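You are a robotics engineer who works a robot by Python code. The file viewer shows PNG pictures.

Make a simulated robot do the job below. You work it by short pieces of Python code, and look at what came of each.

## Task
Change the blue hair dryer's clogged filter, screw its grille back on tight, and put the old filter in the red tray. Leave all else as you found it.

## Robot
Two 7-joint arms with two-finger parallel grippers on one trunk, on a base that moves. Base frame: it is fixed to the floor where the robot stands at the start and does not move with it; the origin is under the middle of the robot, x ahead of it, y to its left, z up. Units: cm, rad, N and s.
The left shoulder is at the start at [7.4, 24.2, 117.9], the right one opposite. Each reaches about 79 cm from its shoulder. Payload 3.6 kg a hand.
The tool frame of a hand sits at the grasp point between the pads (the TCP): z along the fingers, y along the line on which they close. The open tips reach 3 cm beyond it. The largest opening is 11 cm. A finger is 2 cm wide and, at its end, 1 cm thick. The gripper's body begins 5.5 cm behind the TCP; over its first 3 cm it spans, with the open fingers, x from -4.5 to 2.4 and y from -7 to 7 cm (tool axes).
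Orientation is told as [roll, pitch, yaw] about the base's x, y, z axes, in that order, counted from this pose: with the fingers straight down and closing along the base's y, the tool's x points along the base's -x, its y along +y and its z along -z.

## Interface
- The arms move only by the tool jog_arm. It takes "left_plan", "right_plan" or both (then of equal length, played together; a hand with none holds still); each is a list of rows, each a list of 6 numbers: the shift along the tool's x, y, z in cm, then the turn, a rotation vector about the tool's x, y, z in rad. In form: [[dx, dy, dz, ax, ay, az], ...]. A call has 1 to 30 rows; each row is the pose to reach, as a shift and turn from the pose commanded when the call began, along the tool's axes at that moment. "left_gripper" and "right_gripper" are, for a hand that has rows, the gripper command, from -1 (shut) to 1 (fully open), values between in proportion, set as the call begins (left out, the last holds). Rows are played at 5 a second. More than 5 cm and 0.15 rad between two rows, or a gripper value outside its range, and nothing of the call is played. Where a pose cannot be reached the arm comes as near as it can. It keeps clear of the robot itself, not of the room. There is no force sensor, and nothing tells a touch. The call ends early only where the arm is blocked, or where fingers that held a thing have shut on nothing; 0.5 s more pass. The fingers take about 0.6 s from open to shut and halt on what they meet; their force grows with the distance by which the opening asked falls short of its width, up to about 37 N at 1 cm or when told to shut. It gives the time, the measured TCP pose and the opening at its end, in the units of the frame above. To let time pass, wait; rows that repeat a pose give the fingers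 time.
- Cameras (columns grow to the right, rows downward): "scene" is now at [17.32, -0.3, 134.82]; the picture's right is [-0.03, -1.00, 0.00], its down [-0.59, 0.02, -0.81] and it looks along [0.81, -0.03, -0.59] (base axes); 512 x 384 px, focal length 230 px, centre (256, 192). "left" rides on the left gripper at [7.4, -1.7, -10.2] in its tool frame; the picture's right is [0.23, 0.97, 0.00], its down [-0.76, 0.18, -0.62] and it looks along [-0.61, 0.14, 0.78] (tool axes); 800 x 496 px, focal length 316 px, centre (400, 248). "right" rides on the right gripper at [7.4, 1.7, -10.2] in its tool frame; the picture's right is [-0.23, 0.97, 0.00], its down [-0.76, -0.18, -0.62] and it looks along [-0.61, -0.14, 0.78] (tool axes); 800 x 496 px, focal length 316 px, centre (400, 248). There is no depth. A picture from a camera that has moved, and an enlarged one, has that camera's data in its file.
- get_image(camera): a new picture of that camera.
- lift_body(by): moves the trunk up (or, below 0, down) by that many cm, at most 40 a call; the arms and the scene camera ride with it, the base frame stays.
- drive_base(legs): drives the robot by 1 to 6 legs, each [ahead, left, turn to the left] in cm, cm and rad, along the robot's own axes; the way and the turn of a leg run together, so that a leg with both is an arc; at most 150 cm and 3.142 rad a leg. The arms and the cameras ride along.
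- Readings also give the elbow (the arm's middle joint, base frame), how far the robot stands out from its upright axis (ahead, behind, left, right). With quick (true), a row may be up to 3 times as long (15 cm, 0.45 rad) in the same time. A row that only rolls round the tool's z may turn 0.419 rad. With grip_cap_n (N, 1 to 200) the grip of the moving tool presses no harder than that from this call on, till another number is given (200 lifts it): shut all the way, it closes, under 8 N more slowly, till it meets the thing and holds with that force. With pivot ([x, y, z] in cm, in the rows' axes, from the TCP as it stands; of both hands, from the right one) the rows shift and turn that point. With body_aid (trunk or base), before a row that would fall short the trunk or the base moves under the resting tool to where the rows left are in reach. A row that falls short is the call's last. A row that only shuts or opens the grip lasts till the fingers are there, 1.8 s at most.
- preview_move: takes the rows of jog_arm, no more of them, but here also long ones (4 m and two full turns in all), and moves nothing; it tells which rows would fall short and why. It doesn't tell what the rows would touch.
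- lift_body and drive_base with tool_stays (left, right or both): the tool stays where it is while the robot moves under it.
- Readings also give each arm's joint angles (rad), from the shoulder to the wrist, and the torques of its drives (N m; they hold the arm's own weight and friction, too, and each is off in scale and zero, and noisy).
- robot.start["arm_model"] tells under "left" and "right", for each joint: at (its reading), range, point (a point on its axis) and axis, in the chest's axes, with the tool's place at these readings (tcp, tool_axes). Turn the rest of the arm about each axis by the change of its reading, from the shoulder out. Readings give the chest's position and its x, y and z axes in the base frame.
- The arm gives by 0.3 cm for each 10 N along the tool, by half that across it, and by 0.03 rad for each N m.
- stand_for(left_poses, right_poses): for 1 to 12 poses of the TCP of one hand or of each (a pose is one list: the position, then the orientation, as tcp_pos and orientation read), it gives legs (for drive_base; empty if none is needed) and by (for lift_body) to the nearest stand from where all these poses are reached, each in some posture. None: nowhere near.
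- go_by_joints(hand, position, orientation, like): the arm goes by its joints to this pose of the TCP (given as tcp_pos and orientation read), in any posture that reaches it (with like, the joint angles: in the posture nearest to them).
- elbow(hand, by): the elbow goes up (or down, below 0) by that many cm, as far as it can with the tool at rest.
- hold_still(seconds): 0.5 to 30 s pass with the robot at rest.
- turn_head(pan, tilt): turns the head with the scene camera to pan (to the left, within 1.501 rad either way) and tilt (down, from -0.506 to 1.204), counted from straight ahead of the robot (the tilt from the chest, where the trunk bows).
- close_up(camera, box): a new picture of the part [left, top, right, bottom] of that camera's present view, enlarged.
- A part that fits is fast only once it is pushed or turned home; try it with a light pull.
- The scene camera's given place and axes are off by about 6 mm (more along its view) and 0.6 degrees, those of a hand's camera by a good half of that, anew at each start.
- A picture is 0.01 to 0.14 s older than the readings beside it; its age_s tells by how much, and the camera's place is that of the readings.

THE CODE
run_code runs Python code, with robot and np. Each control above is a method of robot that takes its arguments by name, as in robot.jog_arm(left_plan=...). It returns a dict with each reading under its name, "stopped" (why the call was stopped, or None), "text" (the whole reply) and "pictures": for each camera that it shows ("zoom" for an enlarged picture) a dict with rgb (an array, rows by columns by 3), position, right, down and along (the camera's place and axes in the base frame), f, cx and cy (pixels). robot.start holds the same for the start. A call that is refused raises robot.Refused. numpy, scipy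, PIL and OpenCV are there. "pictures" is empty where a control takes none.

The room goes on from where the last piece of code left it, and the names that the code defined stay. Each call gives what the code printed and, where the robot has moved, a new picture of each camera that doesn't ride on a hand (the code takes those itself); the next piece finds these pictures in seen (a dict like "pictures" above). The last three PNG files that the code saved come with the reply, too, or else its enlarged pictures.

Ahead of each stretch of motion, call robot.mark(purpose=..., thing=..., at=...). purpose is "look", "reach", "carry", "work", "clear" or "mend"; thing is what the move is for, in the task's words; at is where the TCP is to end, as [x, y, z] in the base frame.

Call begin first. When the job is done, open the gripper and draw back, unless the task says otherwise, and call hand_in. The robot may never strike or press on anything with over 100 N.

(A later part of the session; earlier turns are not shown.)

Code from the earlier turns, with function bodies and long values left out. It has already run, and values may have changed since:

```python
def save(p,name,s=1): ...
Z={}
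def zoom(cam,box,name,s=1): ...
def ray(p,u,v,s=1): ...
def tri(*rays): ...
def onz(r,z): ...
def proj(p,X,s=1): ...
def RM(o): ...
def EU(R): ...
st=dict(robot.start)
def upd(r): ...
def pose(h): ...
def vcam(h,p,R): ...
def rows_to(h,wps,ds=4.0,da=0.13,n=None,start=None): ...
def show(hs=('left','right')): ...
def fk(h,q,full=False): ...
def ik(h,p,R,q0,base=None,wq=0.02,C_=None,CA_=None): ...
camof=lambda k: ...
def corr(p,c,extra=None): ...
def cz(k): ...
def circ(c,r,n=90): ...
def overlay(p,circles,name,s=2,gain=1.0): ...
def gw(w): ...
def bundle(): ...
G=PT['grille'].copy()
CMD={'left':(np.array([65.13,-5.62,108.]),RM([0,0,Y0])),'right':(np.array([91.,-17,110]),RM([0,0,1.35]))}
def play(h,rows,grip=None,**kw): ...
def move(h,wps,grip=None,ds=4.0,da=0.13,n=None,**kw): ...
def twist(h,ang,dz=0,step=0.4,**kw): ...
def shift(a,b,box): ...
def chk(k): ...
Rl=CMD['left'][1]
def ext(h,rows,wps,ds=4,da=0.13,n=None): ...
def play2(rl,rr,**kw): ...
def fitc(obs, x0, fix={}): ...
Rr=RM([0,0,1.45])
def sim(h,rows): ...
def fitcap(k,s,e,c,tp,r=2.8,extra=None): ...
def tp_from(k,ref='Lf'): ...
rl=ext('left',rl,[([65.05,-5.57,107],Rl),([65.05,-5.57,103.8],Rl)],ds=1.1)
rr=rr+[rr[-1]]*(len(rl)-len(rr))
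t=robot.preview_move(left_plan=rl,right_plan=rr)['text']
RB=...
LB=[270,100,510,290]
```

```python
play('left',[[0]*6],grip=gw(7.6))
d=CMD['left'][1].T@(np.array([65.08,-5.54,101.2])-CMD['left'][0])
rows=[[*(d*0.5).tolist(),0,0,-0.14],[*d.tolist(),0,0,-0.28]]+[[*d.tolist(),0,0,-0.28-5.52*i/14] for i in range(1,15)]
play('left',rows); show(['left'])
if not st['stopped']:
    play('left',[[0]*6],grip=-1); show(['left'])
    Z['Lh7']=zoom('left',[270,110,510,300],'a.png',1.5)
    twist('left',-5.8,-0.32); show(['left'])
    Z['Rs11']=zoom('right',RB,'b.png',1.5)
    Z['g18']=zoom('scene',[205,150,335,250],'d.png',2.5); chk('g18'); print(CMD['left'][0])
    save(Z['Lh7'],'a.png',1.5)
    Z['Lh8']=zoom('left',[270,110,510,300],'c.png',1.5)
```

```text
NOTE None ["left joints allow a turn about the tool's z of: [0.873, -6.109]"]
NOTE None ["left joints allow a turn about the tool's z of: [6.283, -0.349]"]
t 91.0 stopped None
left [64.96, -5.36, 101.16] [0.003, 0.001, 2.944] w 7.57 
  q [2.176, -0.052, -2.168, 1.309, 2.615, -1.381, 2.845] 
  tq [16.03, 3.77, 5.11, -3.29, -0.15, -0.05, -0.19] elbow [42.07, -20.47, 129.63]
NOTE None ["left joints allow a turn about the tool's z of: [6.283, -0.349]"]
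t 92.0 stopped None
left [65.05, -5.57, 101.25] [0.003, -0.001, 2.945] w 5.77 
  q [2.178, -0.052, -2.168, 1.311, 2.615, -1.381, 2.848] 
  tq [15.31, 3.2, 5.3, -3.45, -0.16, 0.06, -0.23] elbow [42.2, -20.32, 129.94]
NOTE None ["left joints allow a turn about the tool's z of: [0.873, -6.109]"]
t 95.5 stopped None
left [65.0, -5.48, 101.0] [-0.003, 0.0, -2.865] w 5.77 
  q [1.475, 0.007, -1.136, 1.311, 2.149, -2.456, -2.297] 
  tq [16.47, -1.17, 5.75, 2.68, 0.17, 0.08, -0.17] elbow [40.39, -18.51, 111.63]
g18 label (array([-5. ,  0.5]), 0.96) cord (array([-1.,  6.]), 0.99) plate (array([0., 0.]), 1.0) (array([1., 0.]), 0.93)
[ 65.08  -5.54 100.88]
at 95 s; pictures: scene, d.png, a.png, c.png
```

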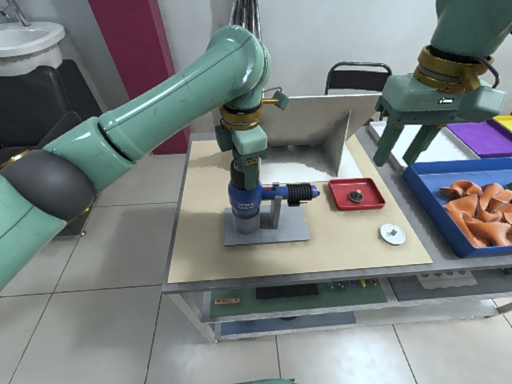

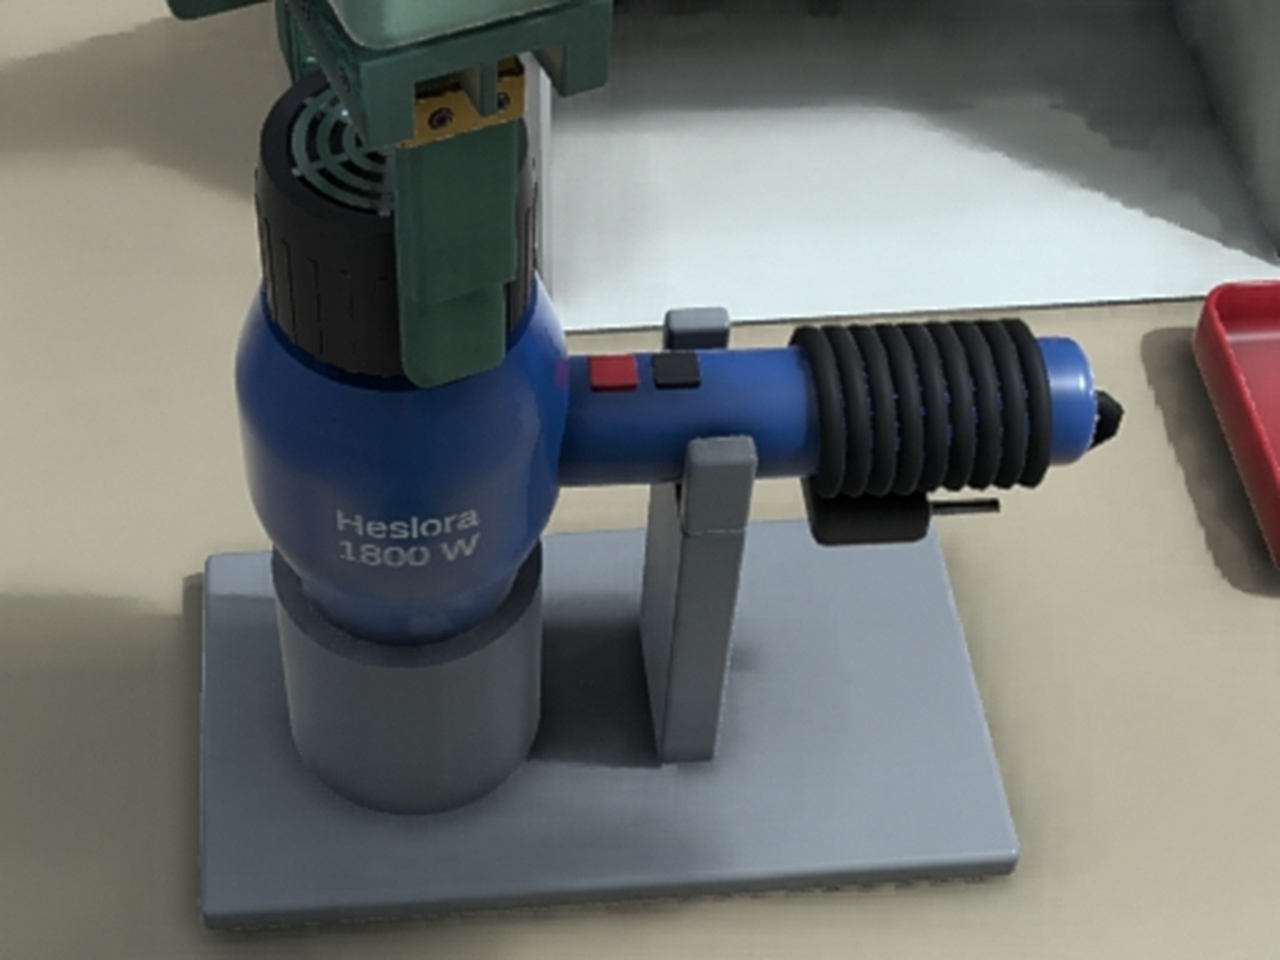

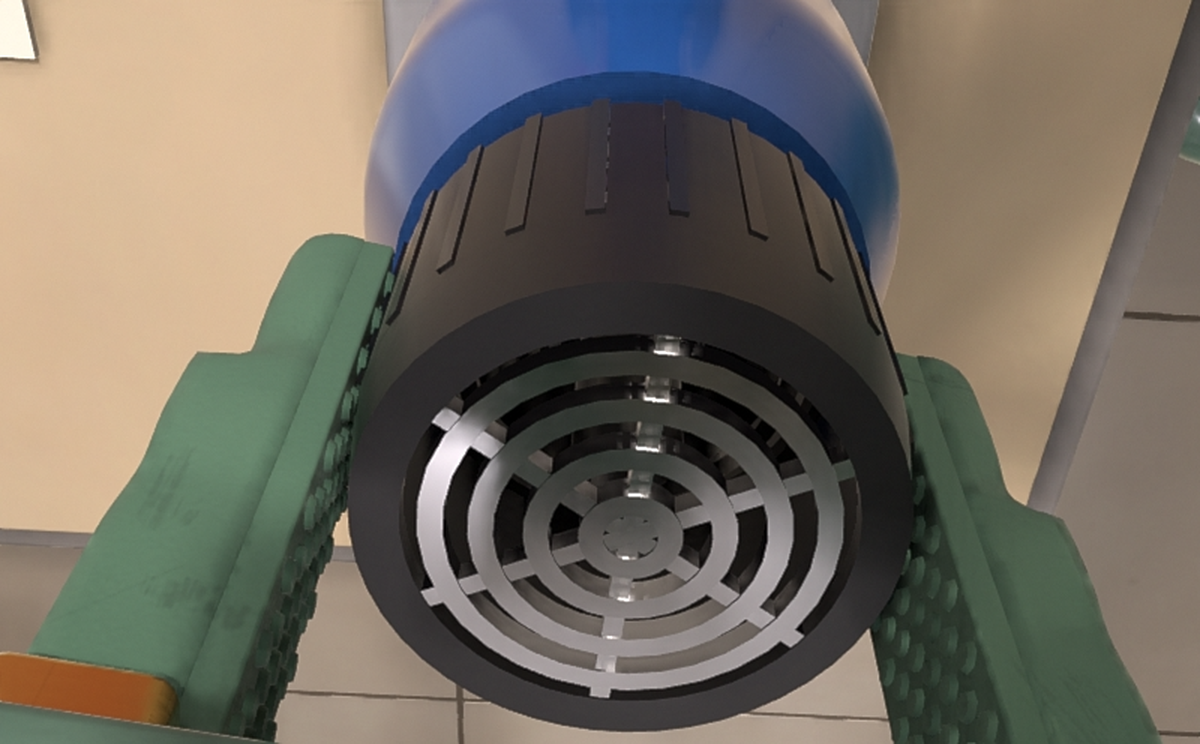

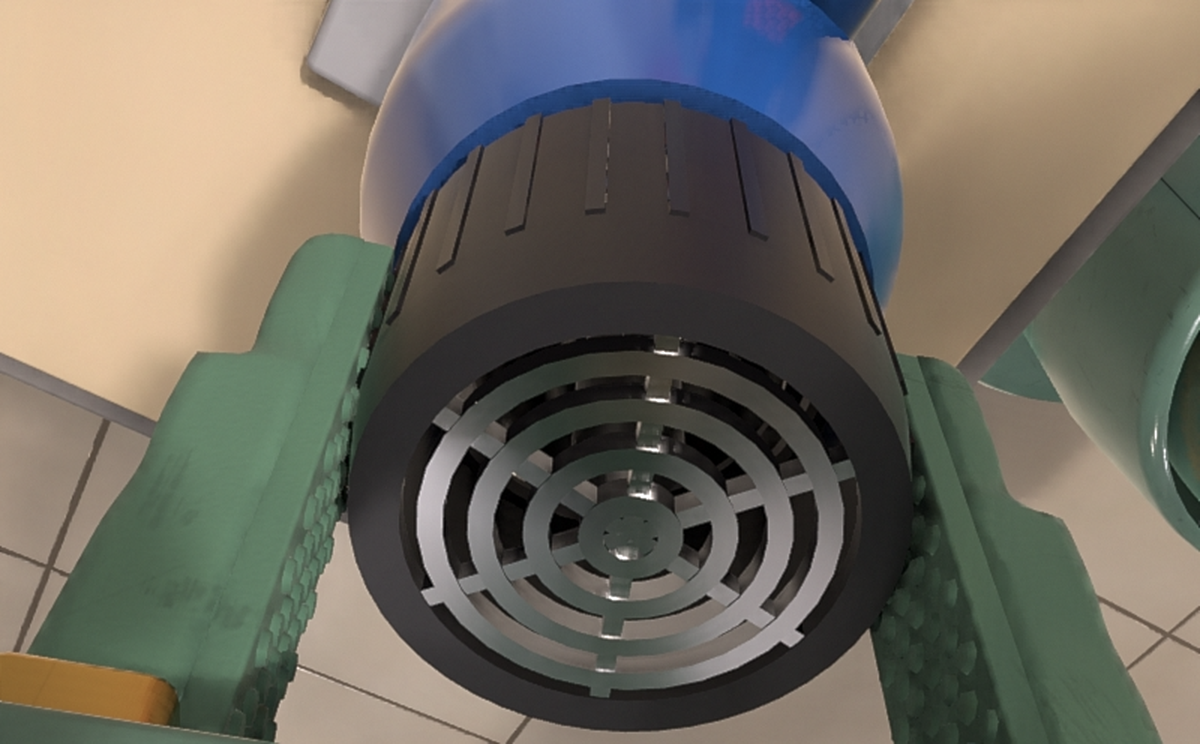

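```python
LB2=[270,110,510,300]
play('left',[[0]*6],grip=gw(7.6))
twist('left',5.8); show(['left'])
if not st['stopped']:
    play('left',[[0]*6],grip=-1); show(['left'])
    Z['Lh9']=zoom('left',LB2,'a.png',1.5)
    twist('left',-5.3,-0.29); show(['left'])
    Z['g19']=zoom('scene',[205,150,335,250],'b.png',2.5); chk('g19'); print(CMD['left'][0],EU(CMD['left'][1]))
    Z['Lh10']=zoom('left',LB2,'c.png',1.5)
```

```text
NOTE None ["left joints allow a turn about the tool's z of: [0.873, -6.109]"]
NOTE None ["left joints allow a turn about the tool's z of: [6.283, -0.349]"]
t 99.5 stopped None
left [64.99, -5.45, 100.8] [0.003, 0.001, 2.944] w 7.56 
  q [2.164, -0.056, -2.169, 1.302, 2.609, -1.377, 2.845] 
  tq [16.17, 3.9, 5.87, -2.95, -0.15, -0.05, -0.23] elbow [42.07, -20.1, 129.94]
NOTE None ["left joints allow a turn about the tool's z of: [6.283, -0.349]"]
t 100.6 stopped None
left [65.01, -5.49, 100.85] [0.003, 0.002, 2.946] w 5.81 
  q [2.168, -0.054, -2.168, 1.307, 2.604, -1.37, 2.848] 
  tq [15.86, 3.45, 5.25, -2.49, -0.04, 0.1, -0.19] elbow [41.93, -20.2, 129.96]
NOTE None ["left joints allow a turn about the tool's z of: [1.396, -5.585]"]
t 103.8 stopped None
left [65.01, -5.43, 100.72] [-0.006, -0.002, -2.36] w 5.81 
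  q [1.484, 0.009, -1.168, 1.3, 2.129, -2.409, -1.827] 
  tq [14.6, -1.74, 6.22, 2.8, 0.32, 0.49, -0.26] elbow [40.38, -18.42, 111.87]
g19 label (array([-7.,  1.]), 0.94) cord (array([-4.,  8.]), 0.99) plate (array([-2.,  1.]), 0.99) (array([1., 1.]), 0.92)
[ 65.08  -5.54 100.59] [ 0.          0.         -2.35840735]
at 104 s; pictures: scene, a.png, b.png, c.png
```

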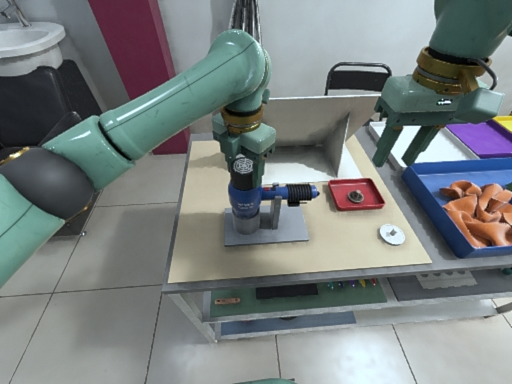

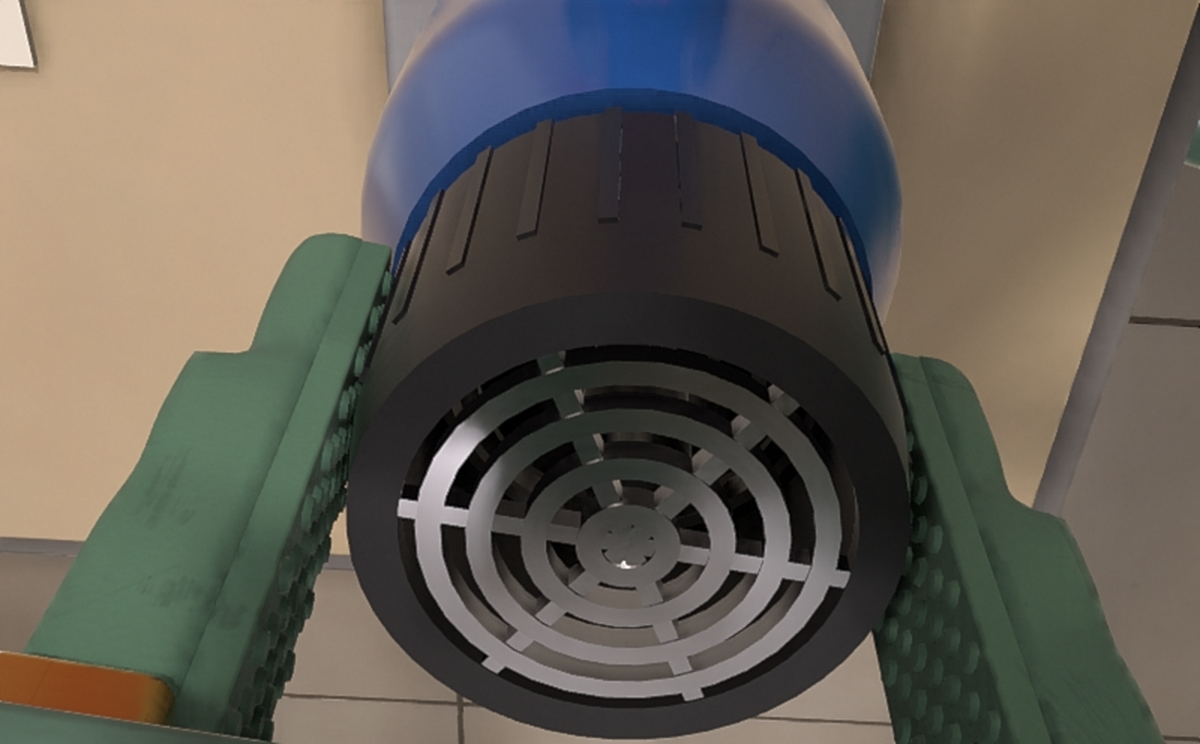

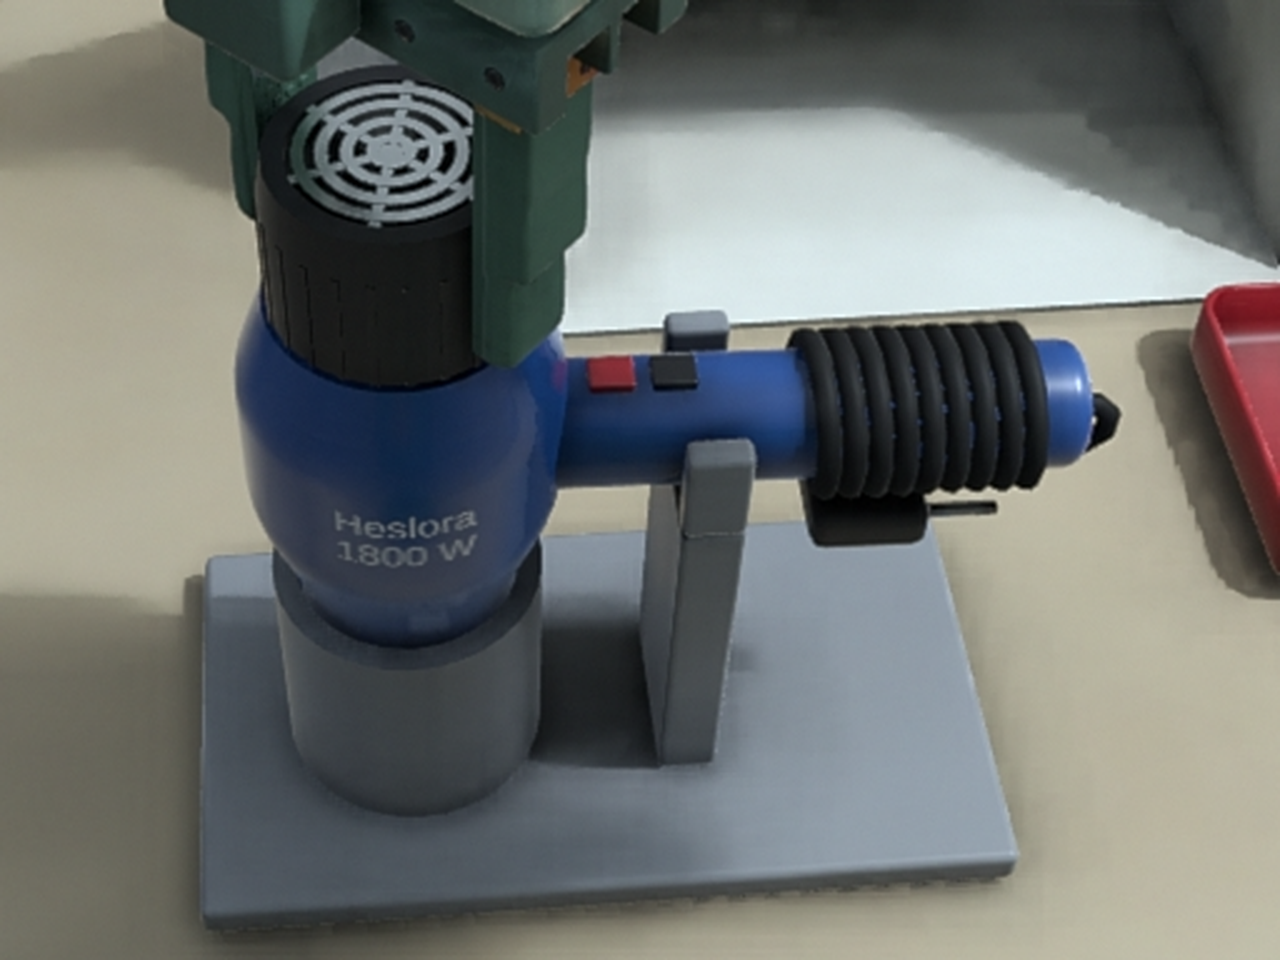

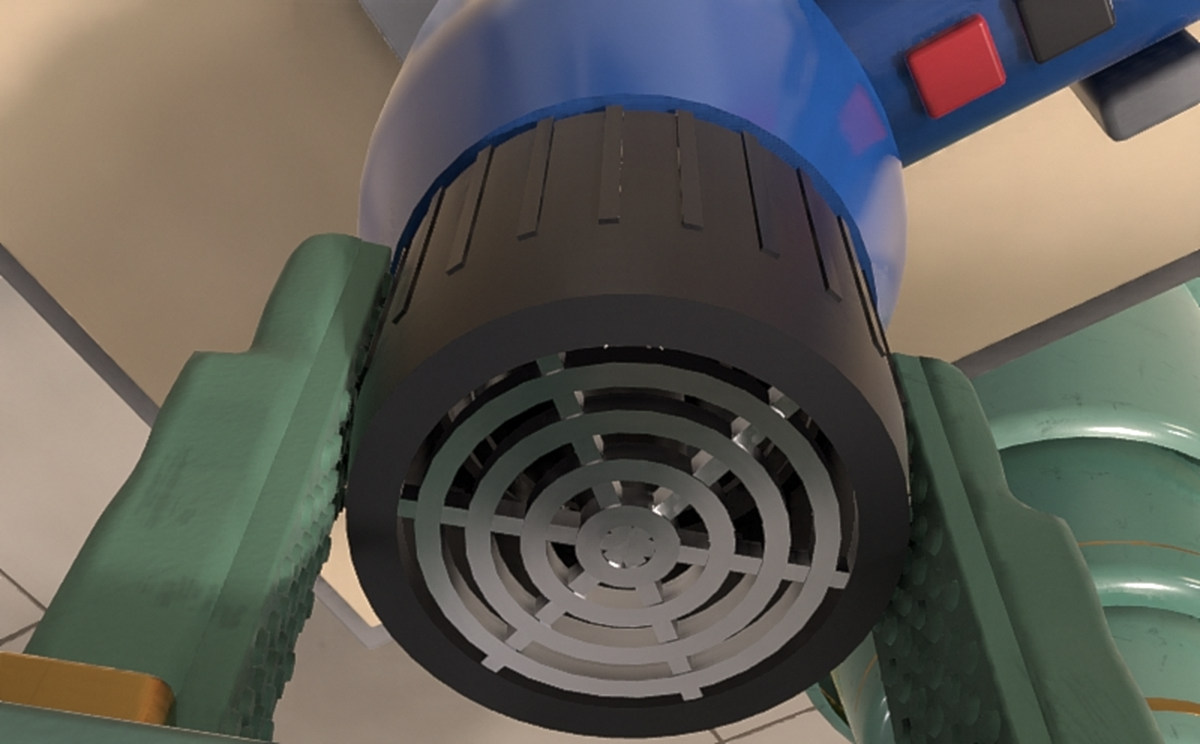

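```python
tot=16.9
def tq(): return st['left_joint torques'][6]+0.19
def lag(): return (st['left_orientation'][2]-EU(CMD['left'][1])[2]+np.pi)%(2*np.pi)-np.pi
print(robot.preview_move(left_plan=[[0,0,0,0,0,0.12*i] for i in range(1,11)])['text'])
for i in range(3):
    twist('left',-0.38,-0.015,step=0.13); tot+=0.38
    print(round(tot,2),'tq',round(tq(),2),'lag',round(lag(),3),st['left_grip_width'],st['left_tcp_pos'],st['left_joint angles'])
    if abs(tq())>0.4 or st['stopped']: break
Z['g20']=zoom('scene',[205,150,335,250],'b.png',2.5); chk('g20')
Z['Lh11']=zoom('left',LB2,'c.png',1.5)
```

```text
every row is in reach
NOTE None ["left joints allow a turn about the tool's z of: [1.047, -5.934]"]
17.28 tq 0.07 lag -0.002 5.81 [64.98, -5.52, 100.64] [1.463, 0.0, -1.129, 1.311, 2.135, -2.466, -2.169]
NOTE None ["left joints allow a turn about the tool's z of: [0.698, -6.283]"]
17.66 tq -0.03 lag -0.003 5.81 [64.96, -5.5, 100.62] [1.452, -0.002, -1.112, 1.312, 2.136, -2.487, -2.541]
NOTE None ["left joints allow a turn about the tool's z of: [0.175, -6.283]"]
18.04 tq -0.02 lag 0.003 5.81 [65.04, -5.47, 100.67] [1.414, -0.028, -1.051, 1.307, 2.143, -2.583, -2.862]
g20 label (array([-4. , -0.5]), 0.94) cord (array([-0.5,  4. ]), 0.99) plate (array([0.5, 0. ]), 1.0) (array([1., 0.]), 0.93)
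at 107 s; pictures: scene, b.png, c.png
```

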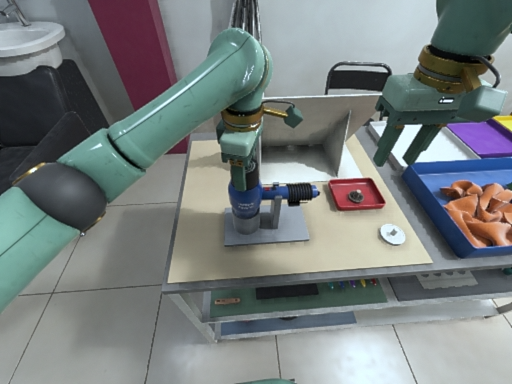

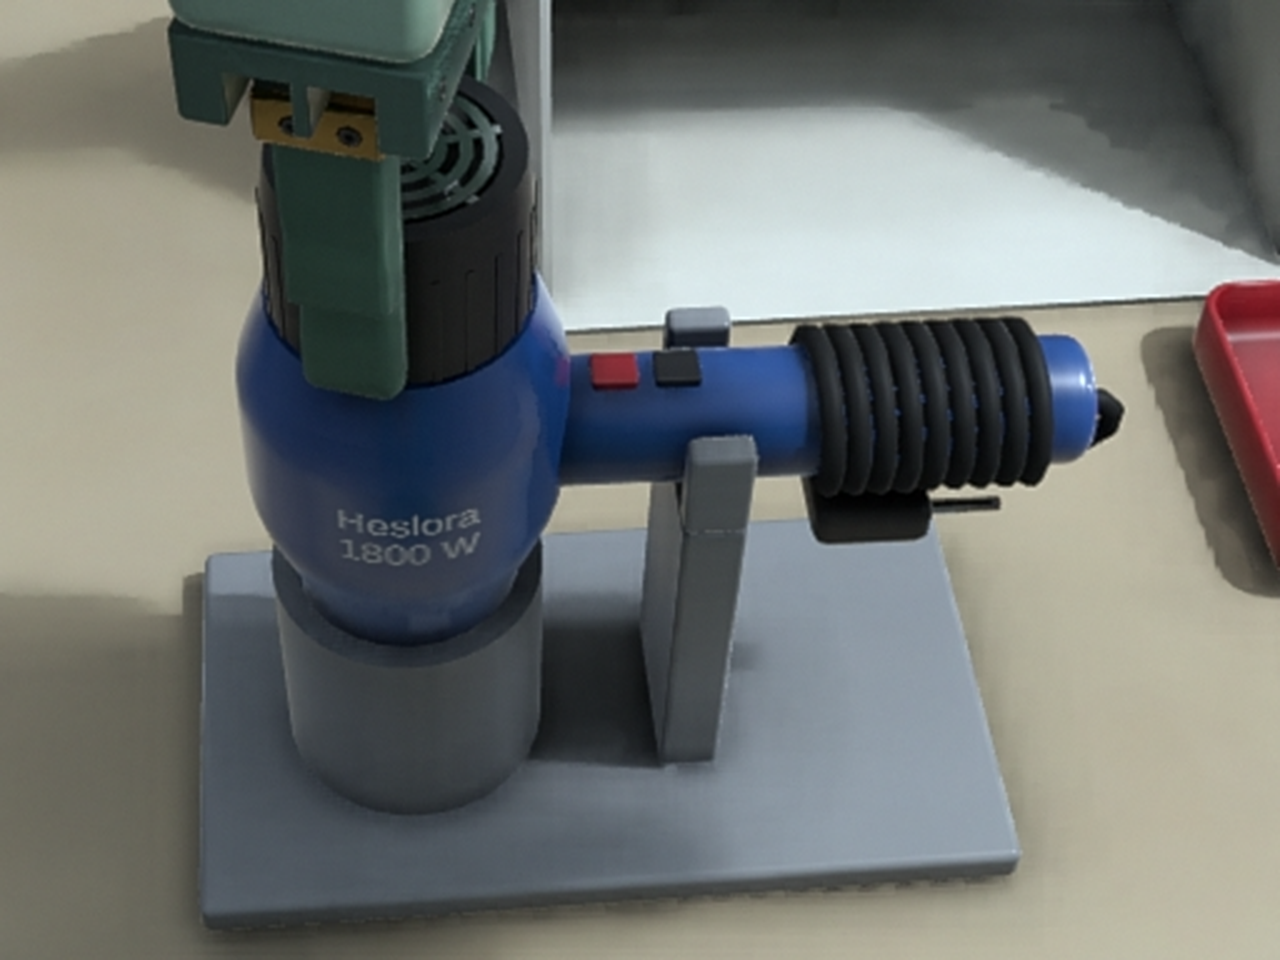

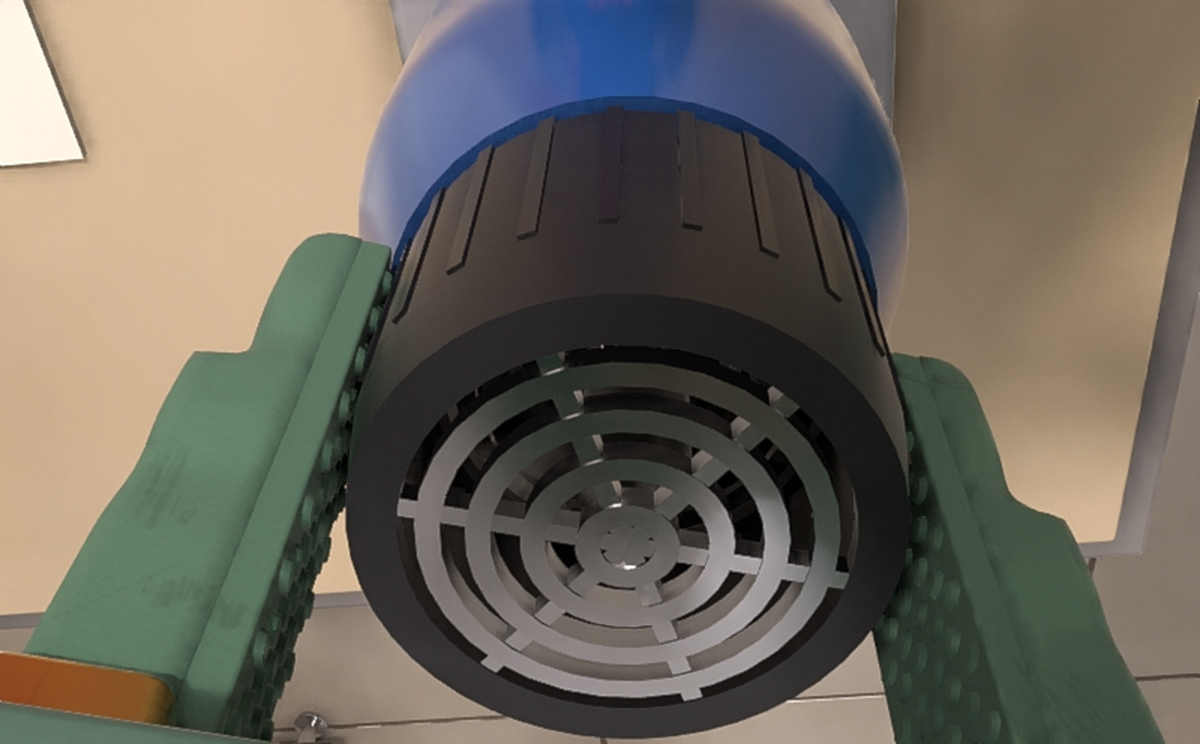

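```python
play('left',[[0]*6],grip=gw(7.6))
twist('left',2.4)
play('left',[[0]*6],grip=-1); show(['left'])
Z['Lh12']=zoom('left',LB2,'a.png',1.5)
for a in [0.55,0.25,0.25,0.25,0.25]:
    twist('left',-a,-a*0.048,step=0.13); tot+=a
    print(round(tot,2),'tq',round(tq(),2),'lag',round(lag(),3),st['left_grip_width'],st['left_tcp_pos'],st['left_joint torques'])
    Z['g21']=zoom('scene',[205,150,335,250],'b.png',2.5); chk('g21')
    if abs(tq())>0.25 or st['stopped'] or np.abs(shift('dry3','g21',(940,800,1050,900))[0]).max()>5: break
Z['Lh13']=zoom('left',LB2,'c.png',1.5)
```

```text
NOTE None ["left joints allow a turn about the tool's z of: [0.175, -6.283]"]
NOTE None ["left joints allow a turn about the tool's z of: [2.618, -4.363]"]
NOTE None ["left joints allow a turn about the tool's z of: [2.618, -4.363]"]
t 110.2 stopped None
left [65.04, -5.45, 100.44] [-0.001, 0.002, -1.094] w 5.79 
  q [1.703, 0.066, -1.492, 1.304, 2.201, -2.016, -0.757] 
  tq [17.21, 0.67, 7.43, 0.2, 0.02, 0.02, -0.27] elbow [38.88, -17.56, 117.52]
NOTE None ["left joints allow a turn about the tool's z of: [2.094, -4.887]"]
18.59 tq -0.12 lag 0.007 5.79 [65.02, -5.47, 100.58] [17.23, -0.05, 7.57, 2.0, 0.19, 0.02, -0.31]
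g21 label (array([-5. ,  2.5]), 0.97) cord (array([-1.5,  7.5]), 0.99) plate (array([-0.5,  1. ]), 0.99) (array([1., 1.]), 0.93)
NOTE None ["left joints allow a turn about the tool's z of: [1.92, -5.236]"]
18.84 tq -0.28 lag 0.006 5.79 [65.0, -5.61, 100.53] [16.76, -1.04, 7.59, 2.08, 0.23, -0.11, -0.47]
g21 label (array([-5. ,  4.5]), 0.95) cord (array([-2.5,  6.5]), 0.99) plate (array([-1.,  1.]), 0.99) (array([1. , 1.5]), 0.92)
at 113 s; pictures: scene, a.png, b.png, c.png
```

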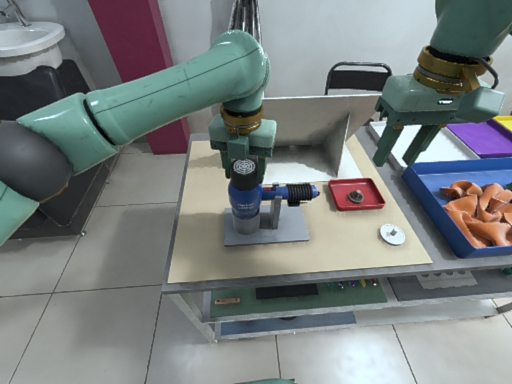

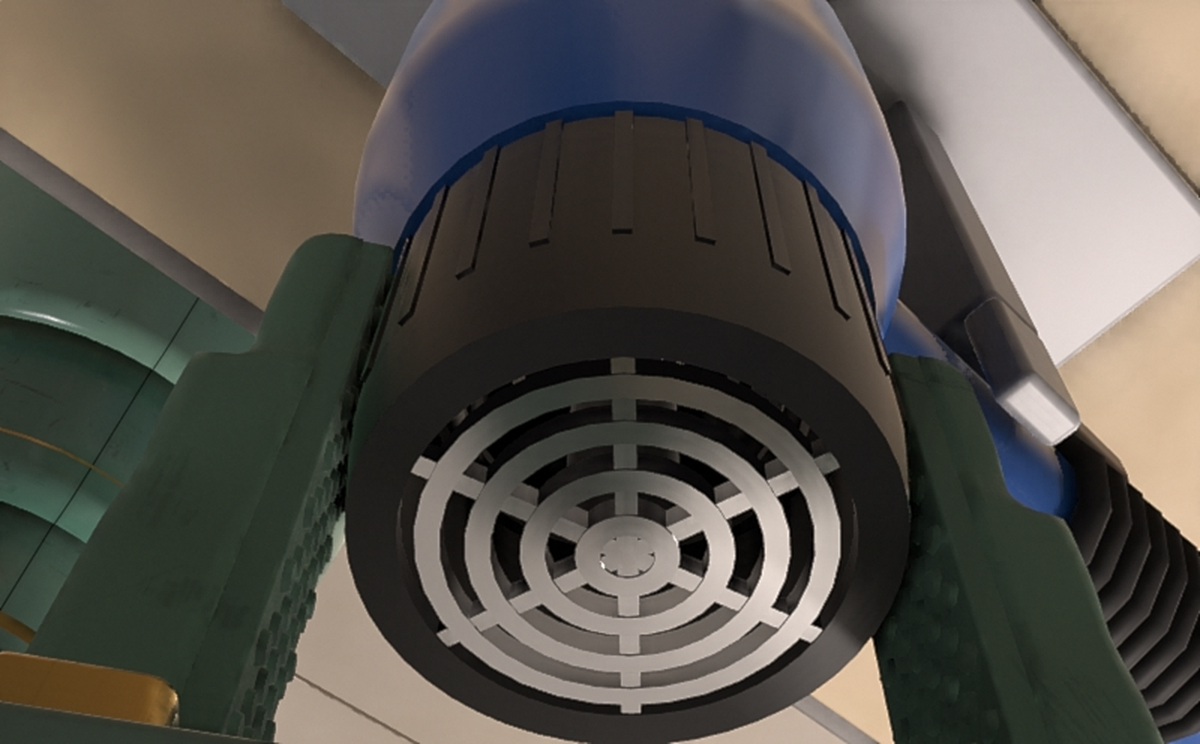

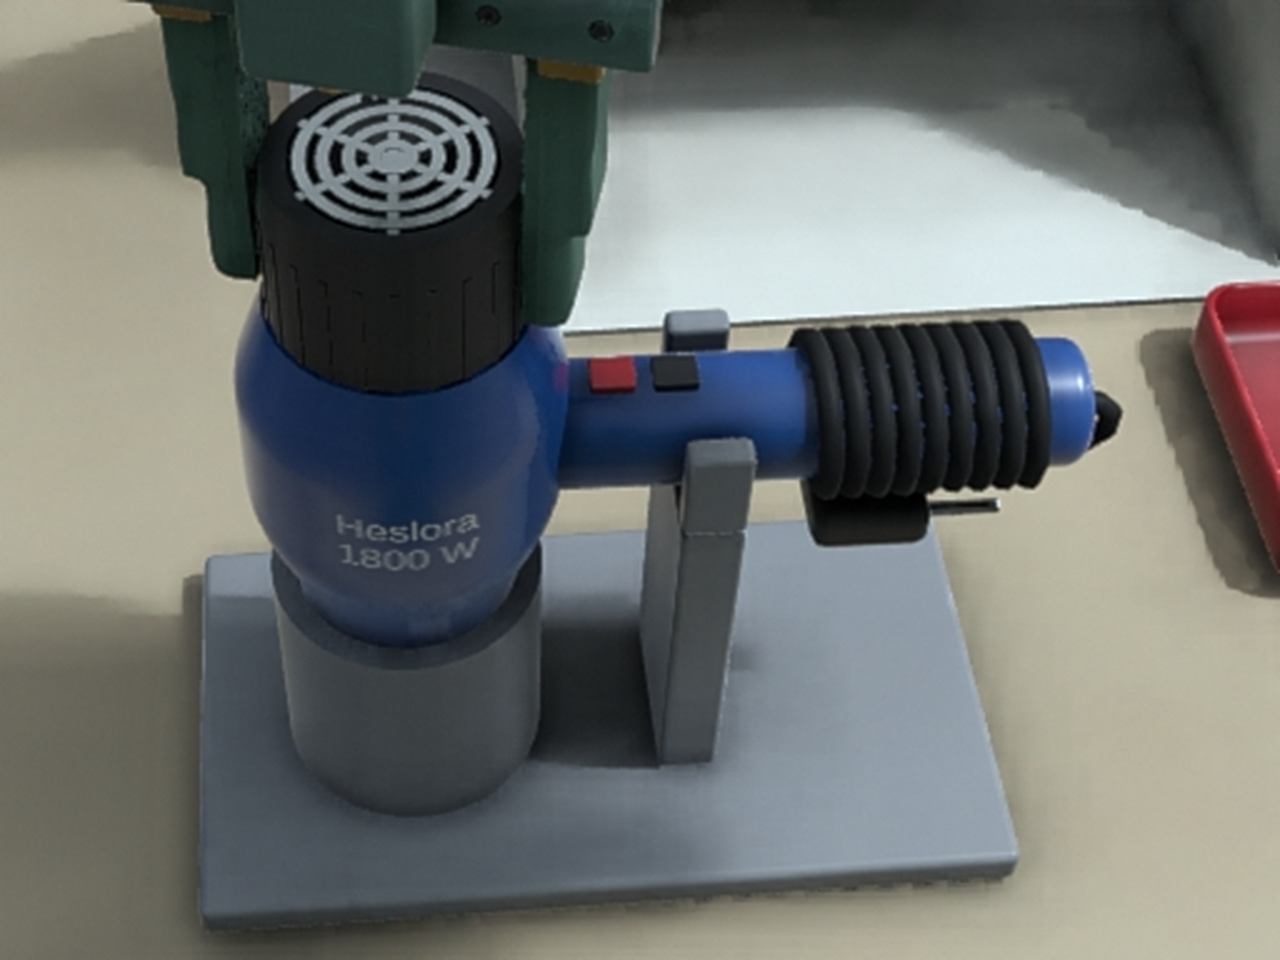

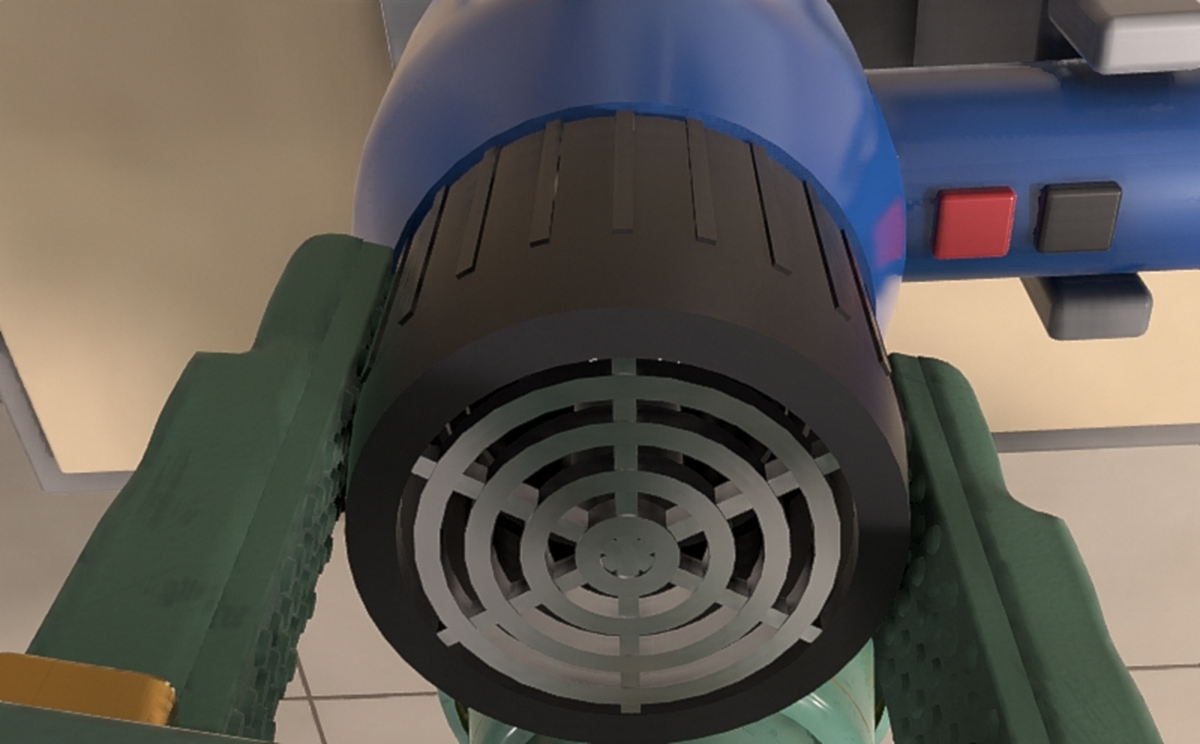

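```python
for a in [0.1,0.12,0.12,0.12]:
    twist('left',-a,0,step=0.06); tot+=a
    print(round(tot,2),'tq',round(tq(),2),'lag',round(lag(),3),st['left_grip_width'],st['left_tcp_pos'],st['left_joint torques'])
    Z['g22']=zoom('scene',[205,150,335,250],'b.png',2.5); chk('g22')
    if abs(tq())>0.6 or st['stopped'] or np.abs(shift('dry3','g22',(940,800,1050,900))[0]).max()>5: break
Z['Lh14']=zoom('left',LB2,'c.png',1.5)
```

```text
NOTE None ["left joints allow a turn about the tool's z of: [1.745, -5.236]"]
18.94 tq -1.36 lag 0.042 5.79 [64.99, -5.35, 100.5] [16.53, -1.65, 6.42, 3.4, 0.71, -0.56, -1.55]
g22 label (array([-8. ,  1.5]), 0.93) cord (array([-2.5,  9. ]), 0.99) plate (array([-1. ,  1.5]), 0.99) (array([0.5, 2. ]), 0.9)
at 114 s; pictures: scene, b.png, c.png
```

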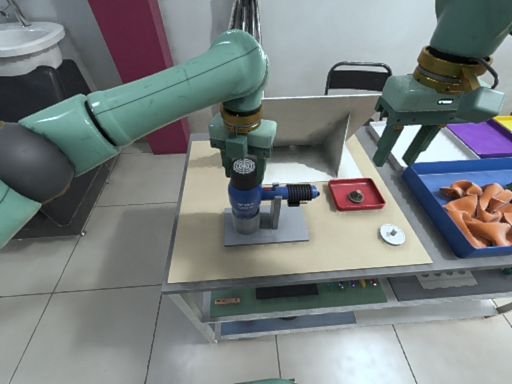

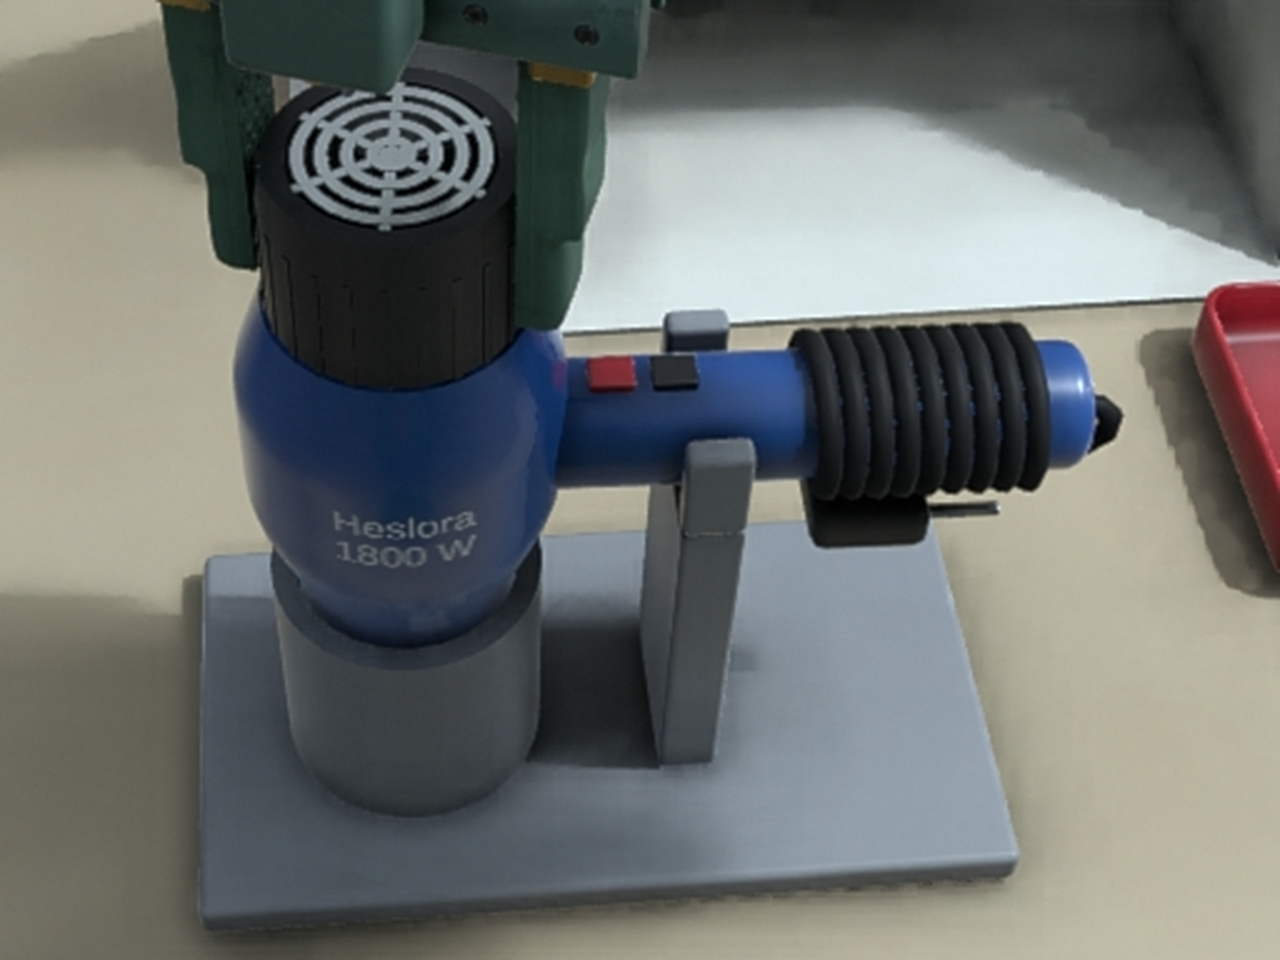

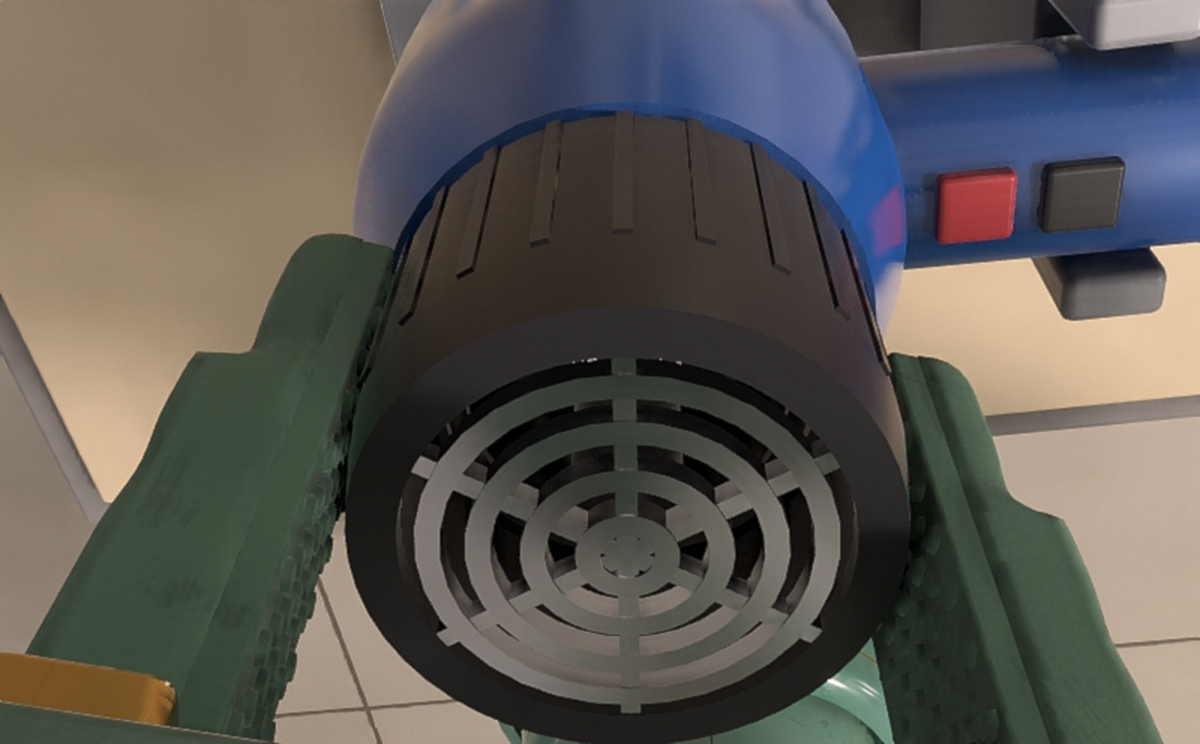

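```python
pe=[46,-14,112]
Rc=CMD['left'][1]
rows=rows_to('left',[([65.08,-5.54,106.5],Rc)],ds=2,start=CMD['left'])
rows=ext('left',rows,[([62,-7,109],Rc),(pe,Rc)],ds=3.8)
t=robot.preview_move(left_plan=rows)['text']; print(t)
robot.mark(purpose='clear',thing='the grille',at=pe)
play('left',[[0]*6],grip=1)
if t.startswith('every'): play('left',rows)
show()
Z['e1']=zoom('scene',[205,152,285,222],'a.png',2)
Z['e2']=zoom('scene',[170,130,430,290],'b.png',2.5)
Z['Re']=zoom('right',RB,'c.png',1.5)
```

```text
every row is in reach
NOTE None ["left joints allow a turn about the tool's z of: [1.745, -5.236]"]
NOTE None ["left joints allow a turn about the tool's z of: [1.92, -5.411]"]
t 117.3 stopped None
left [46.04, -14.03, 112.16] [0.0, -0.001, -2.002] w 10.94 
  q [1.887, 0.707, -1.333, 1.97, 2.681, -2.32, -1.403] 
  tq [13.24, -0.14, 6.69, -1.32, -0.12, -0.08, -0.25] elbow [19.97, -23.79, 122.77]
right [89.08, -13.89, 109.96] [0.002, 0.004, 1.532] w 4.01 
  q [2.129, 1.028, -1.698, 2.021, -1.983, 2.072, -2.808] 
  tq [11.27, -2.79, 6.99, -2.31, 0.0, -0.12, -0.05] elbow [111.54, -31.63, 125.0]
at 117 s; pictures: scene, a.png, b.png, c.png
```

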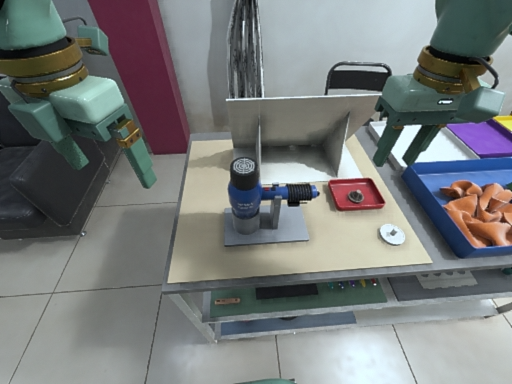

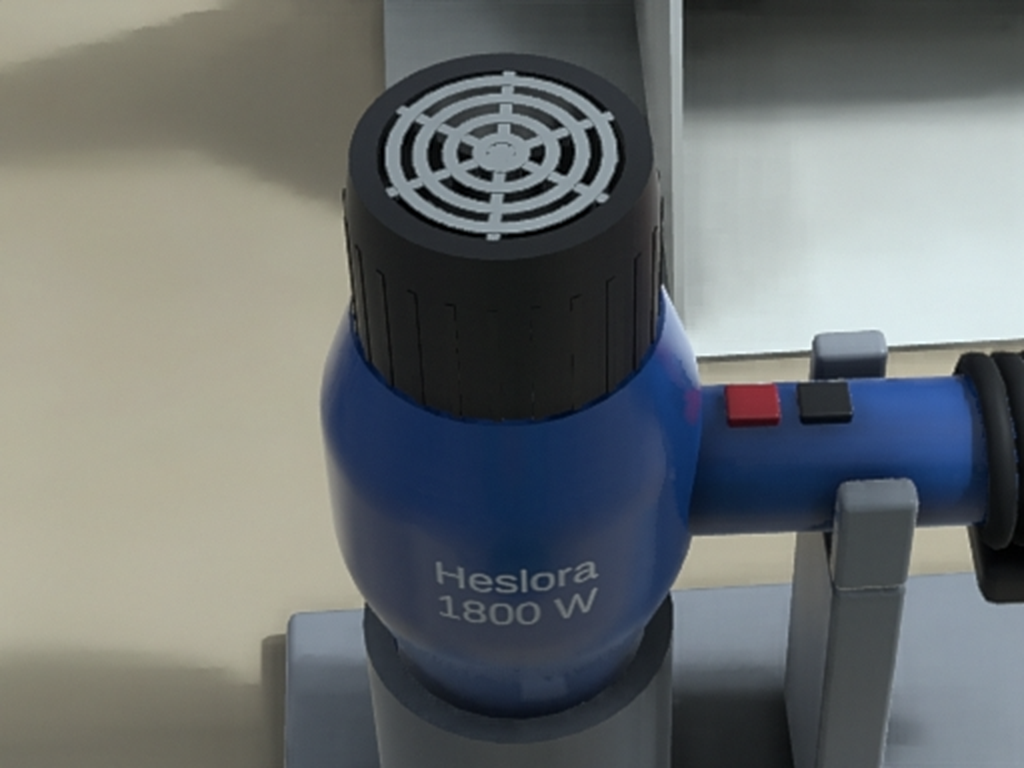

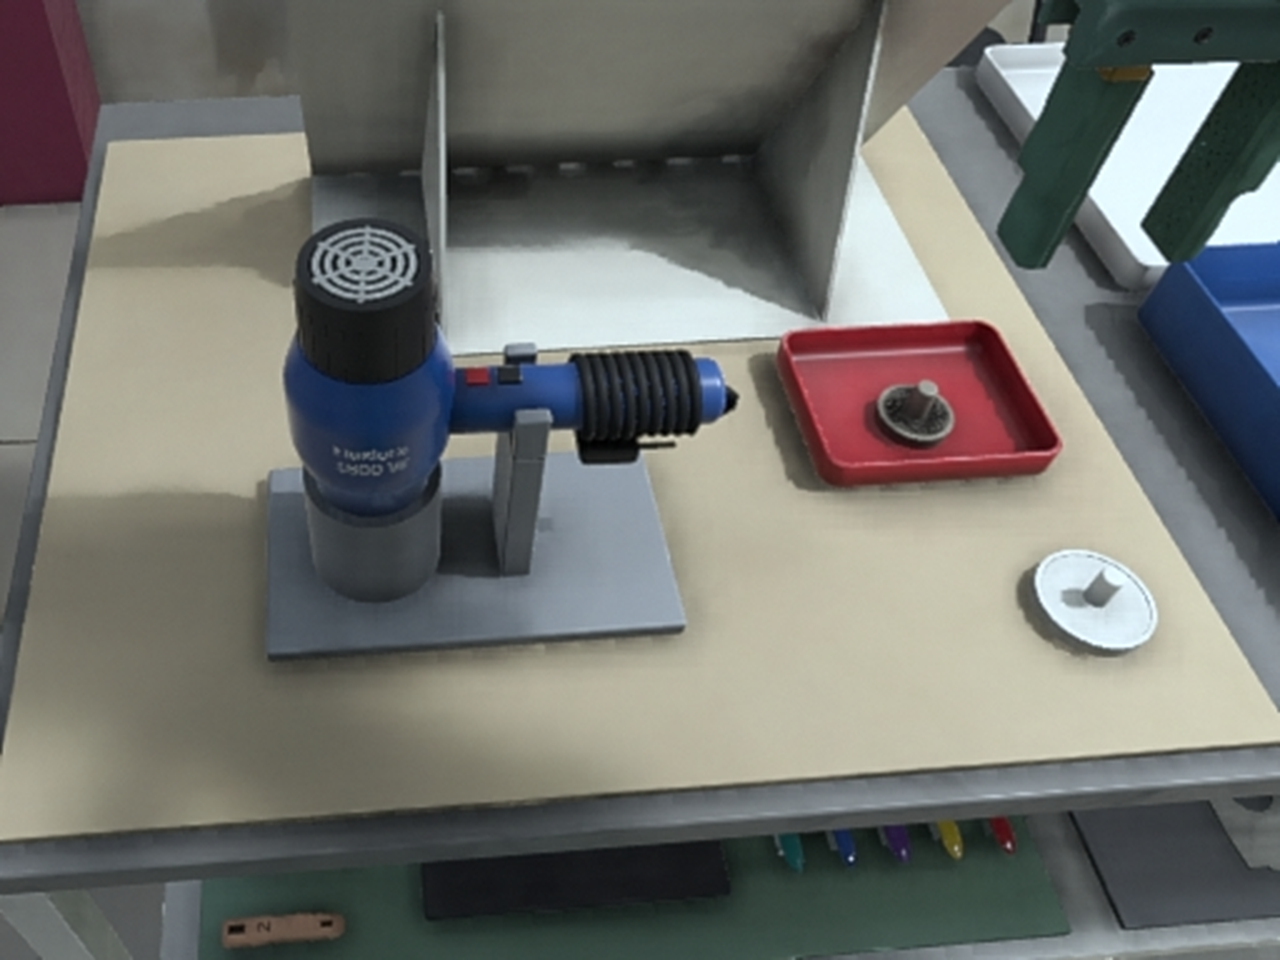

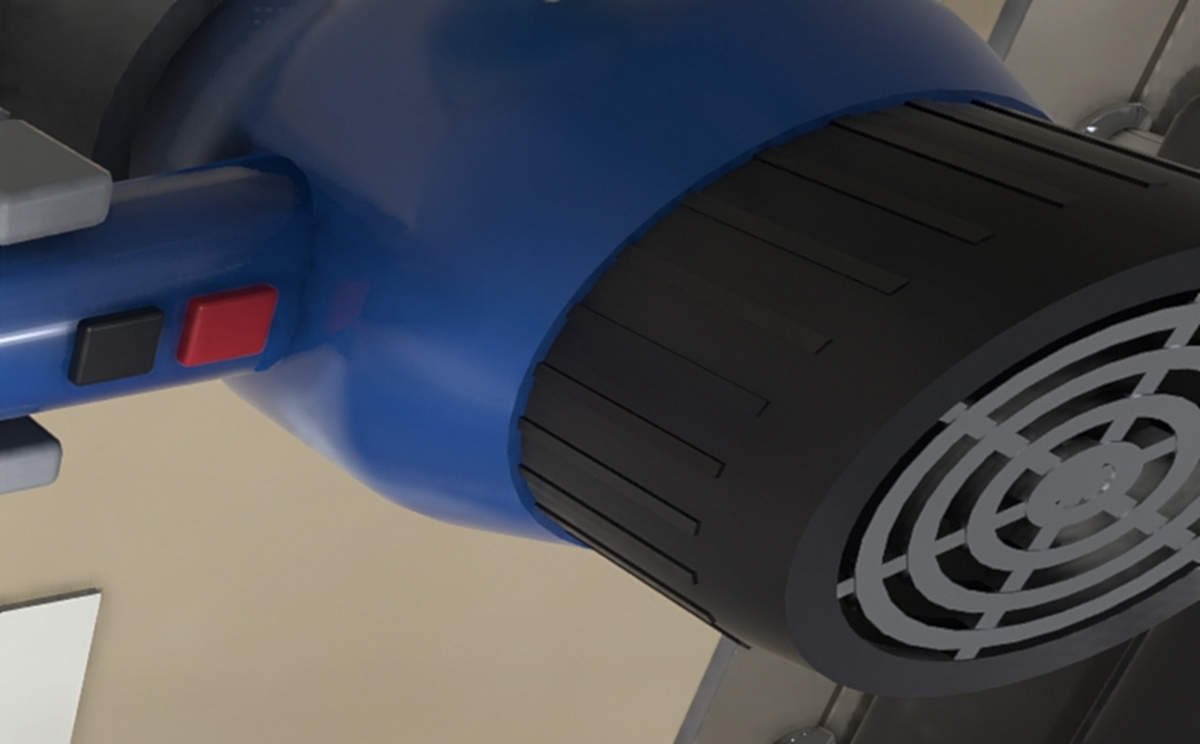

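Request:
hand_in()

```text
Handed in.
```

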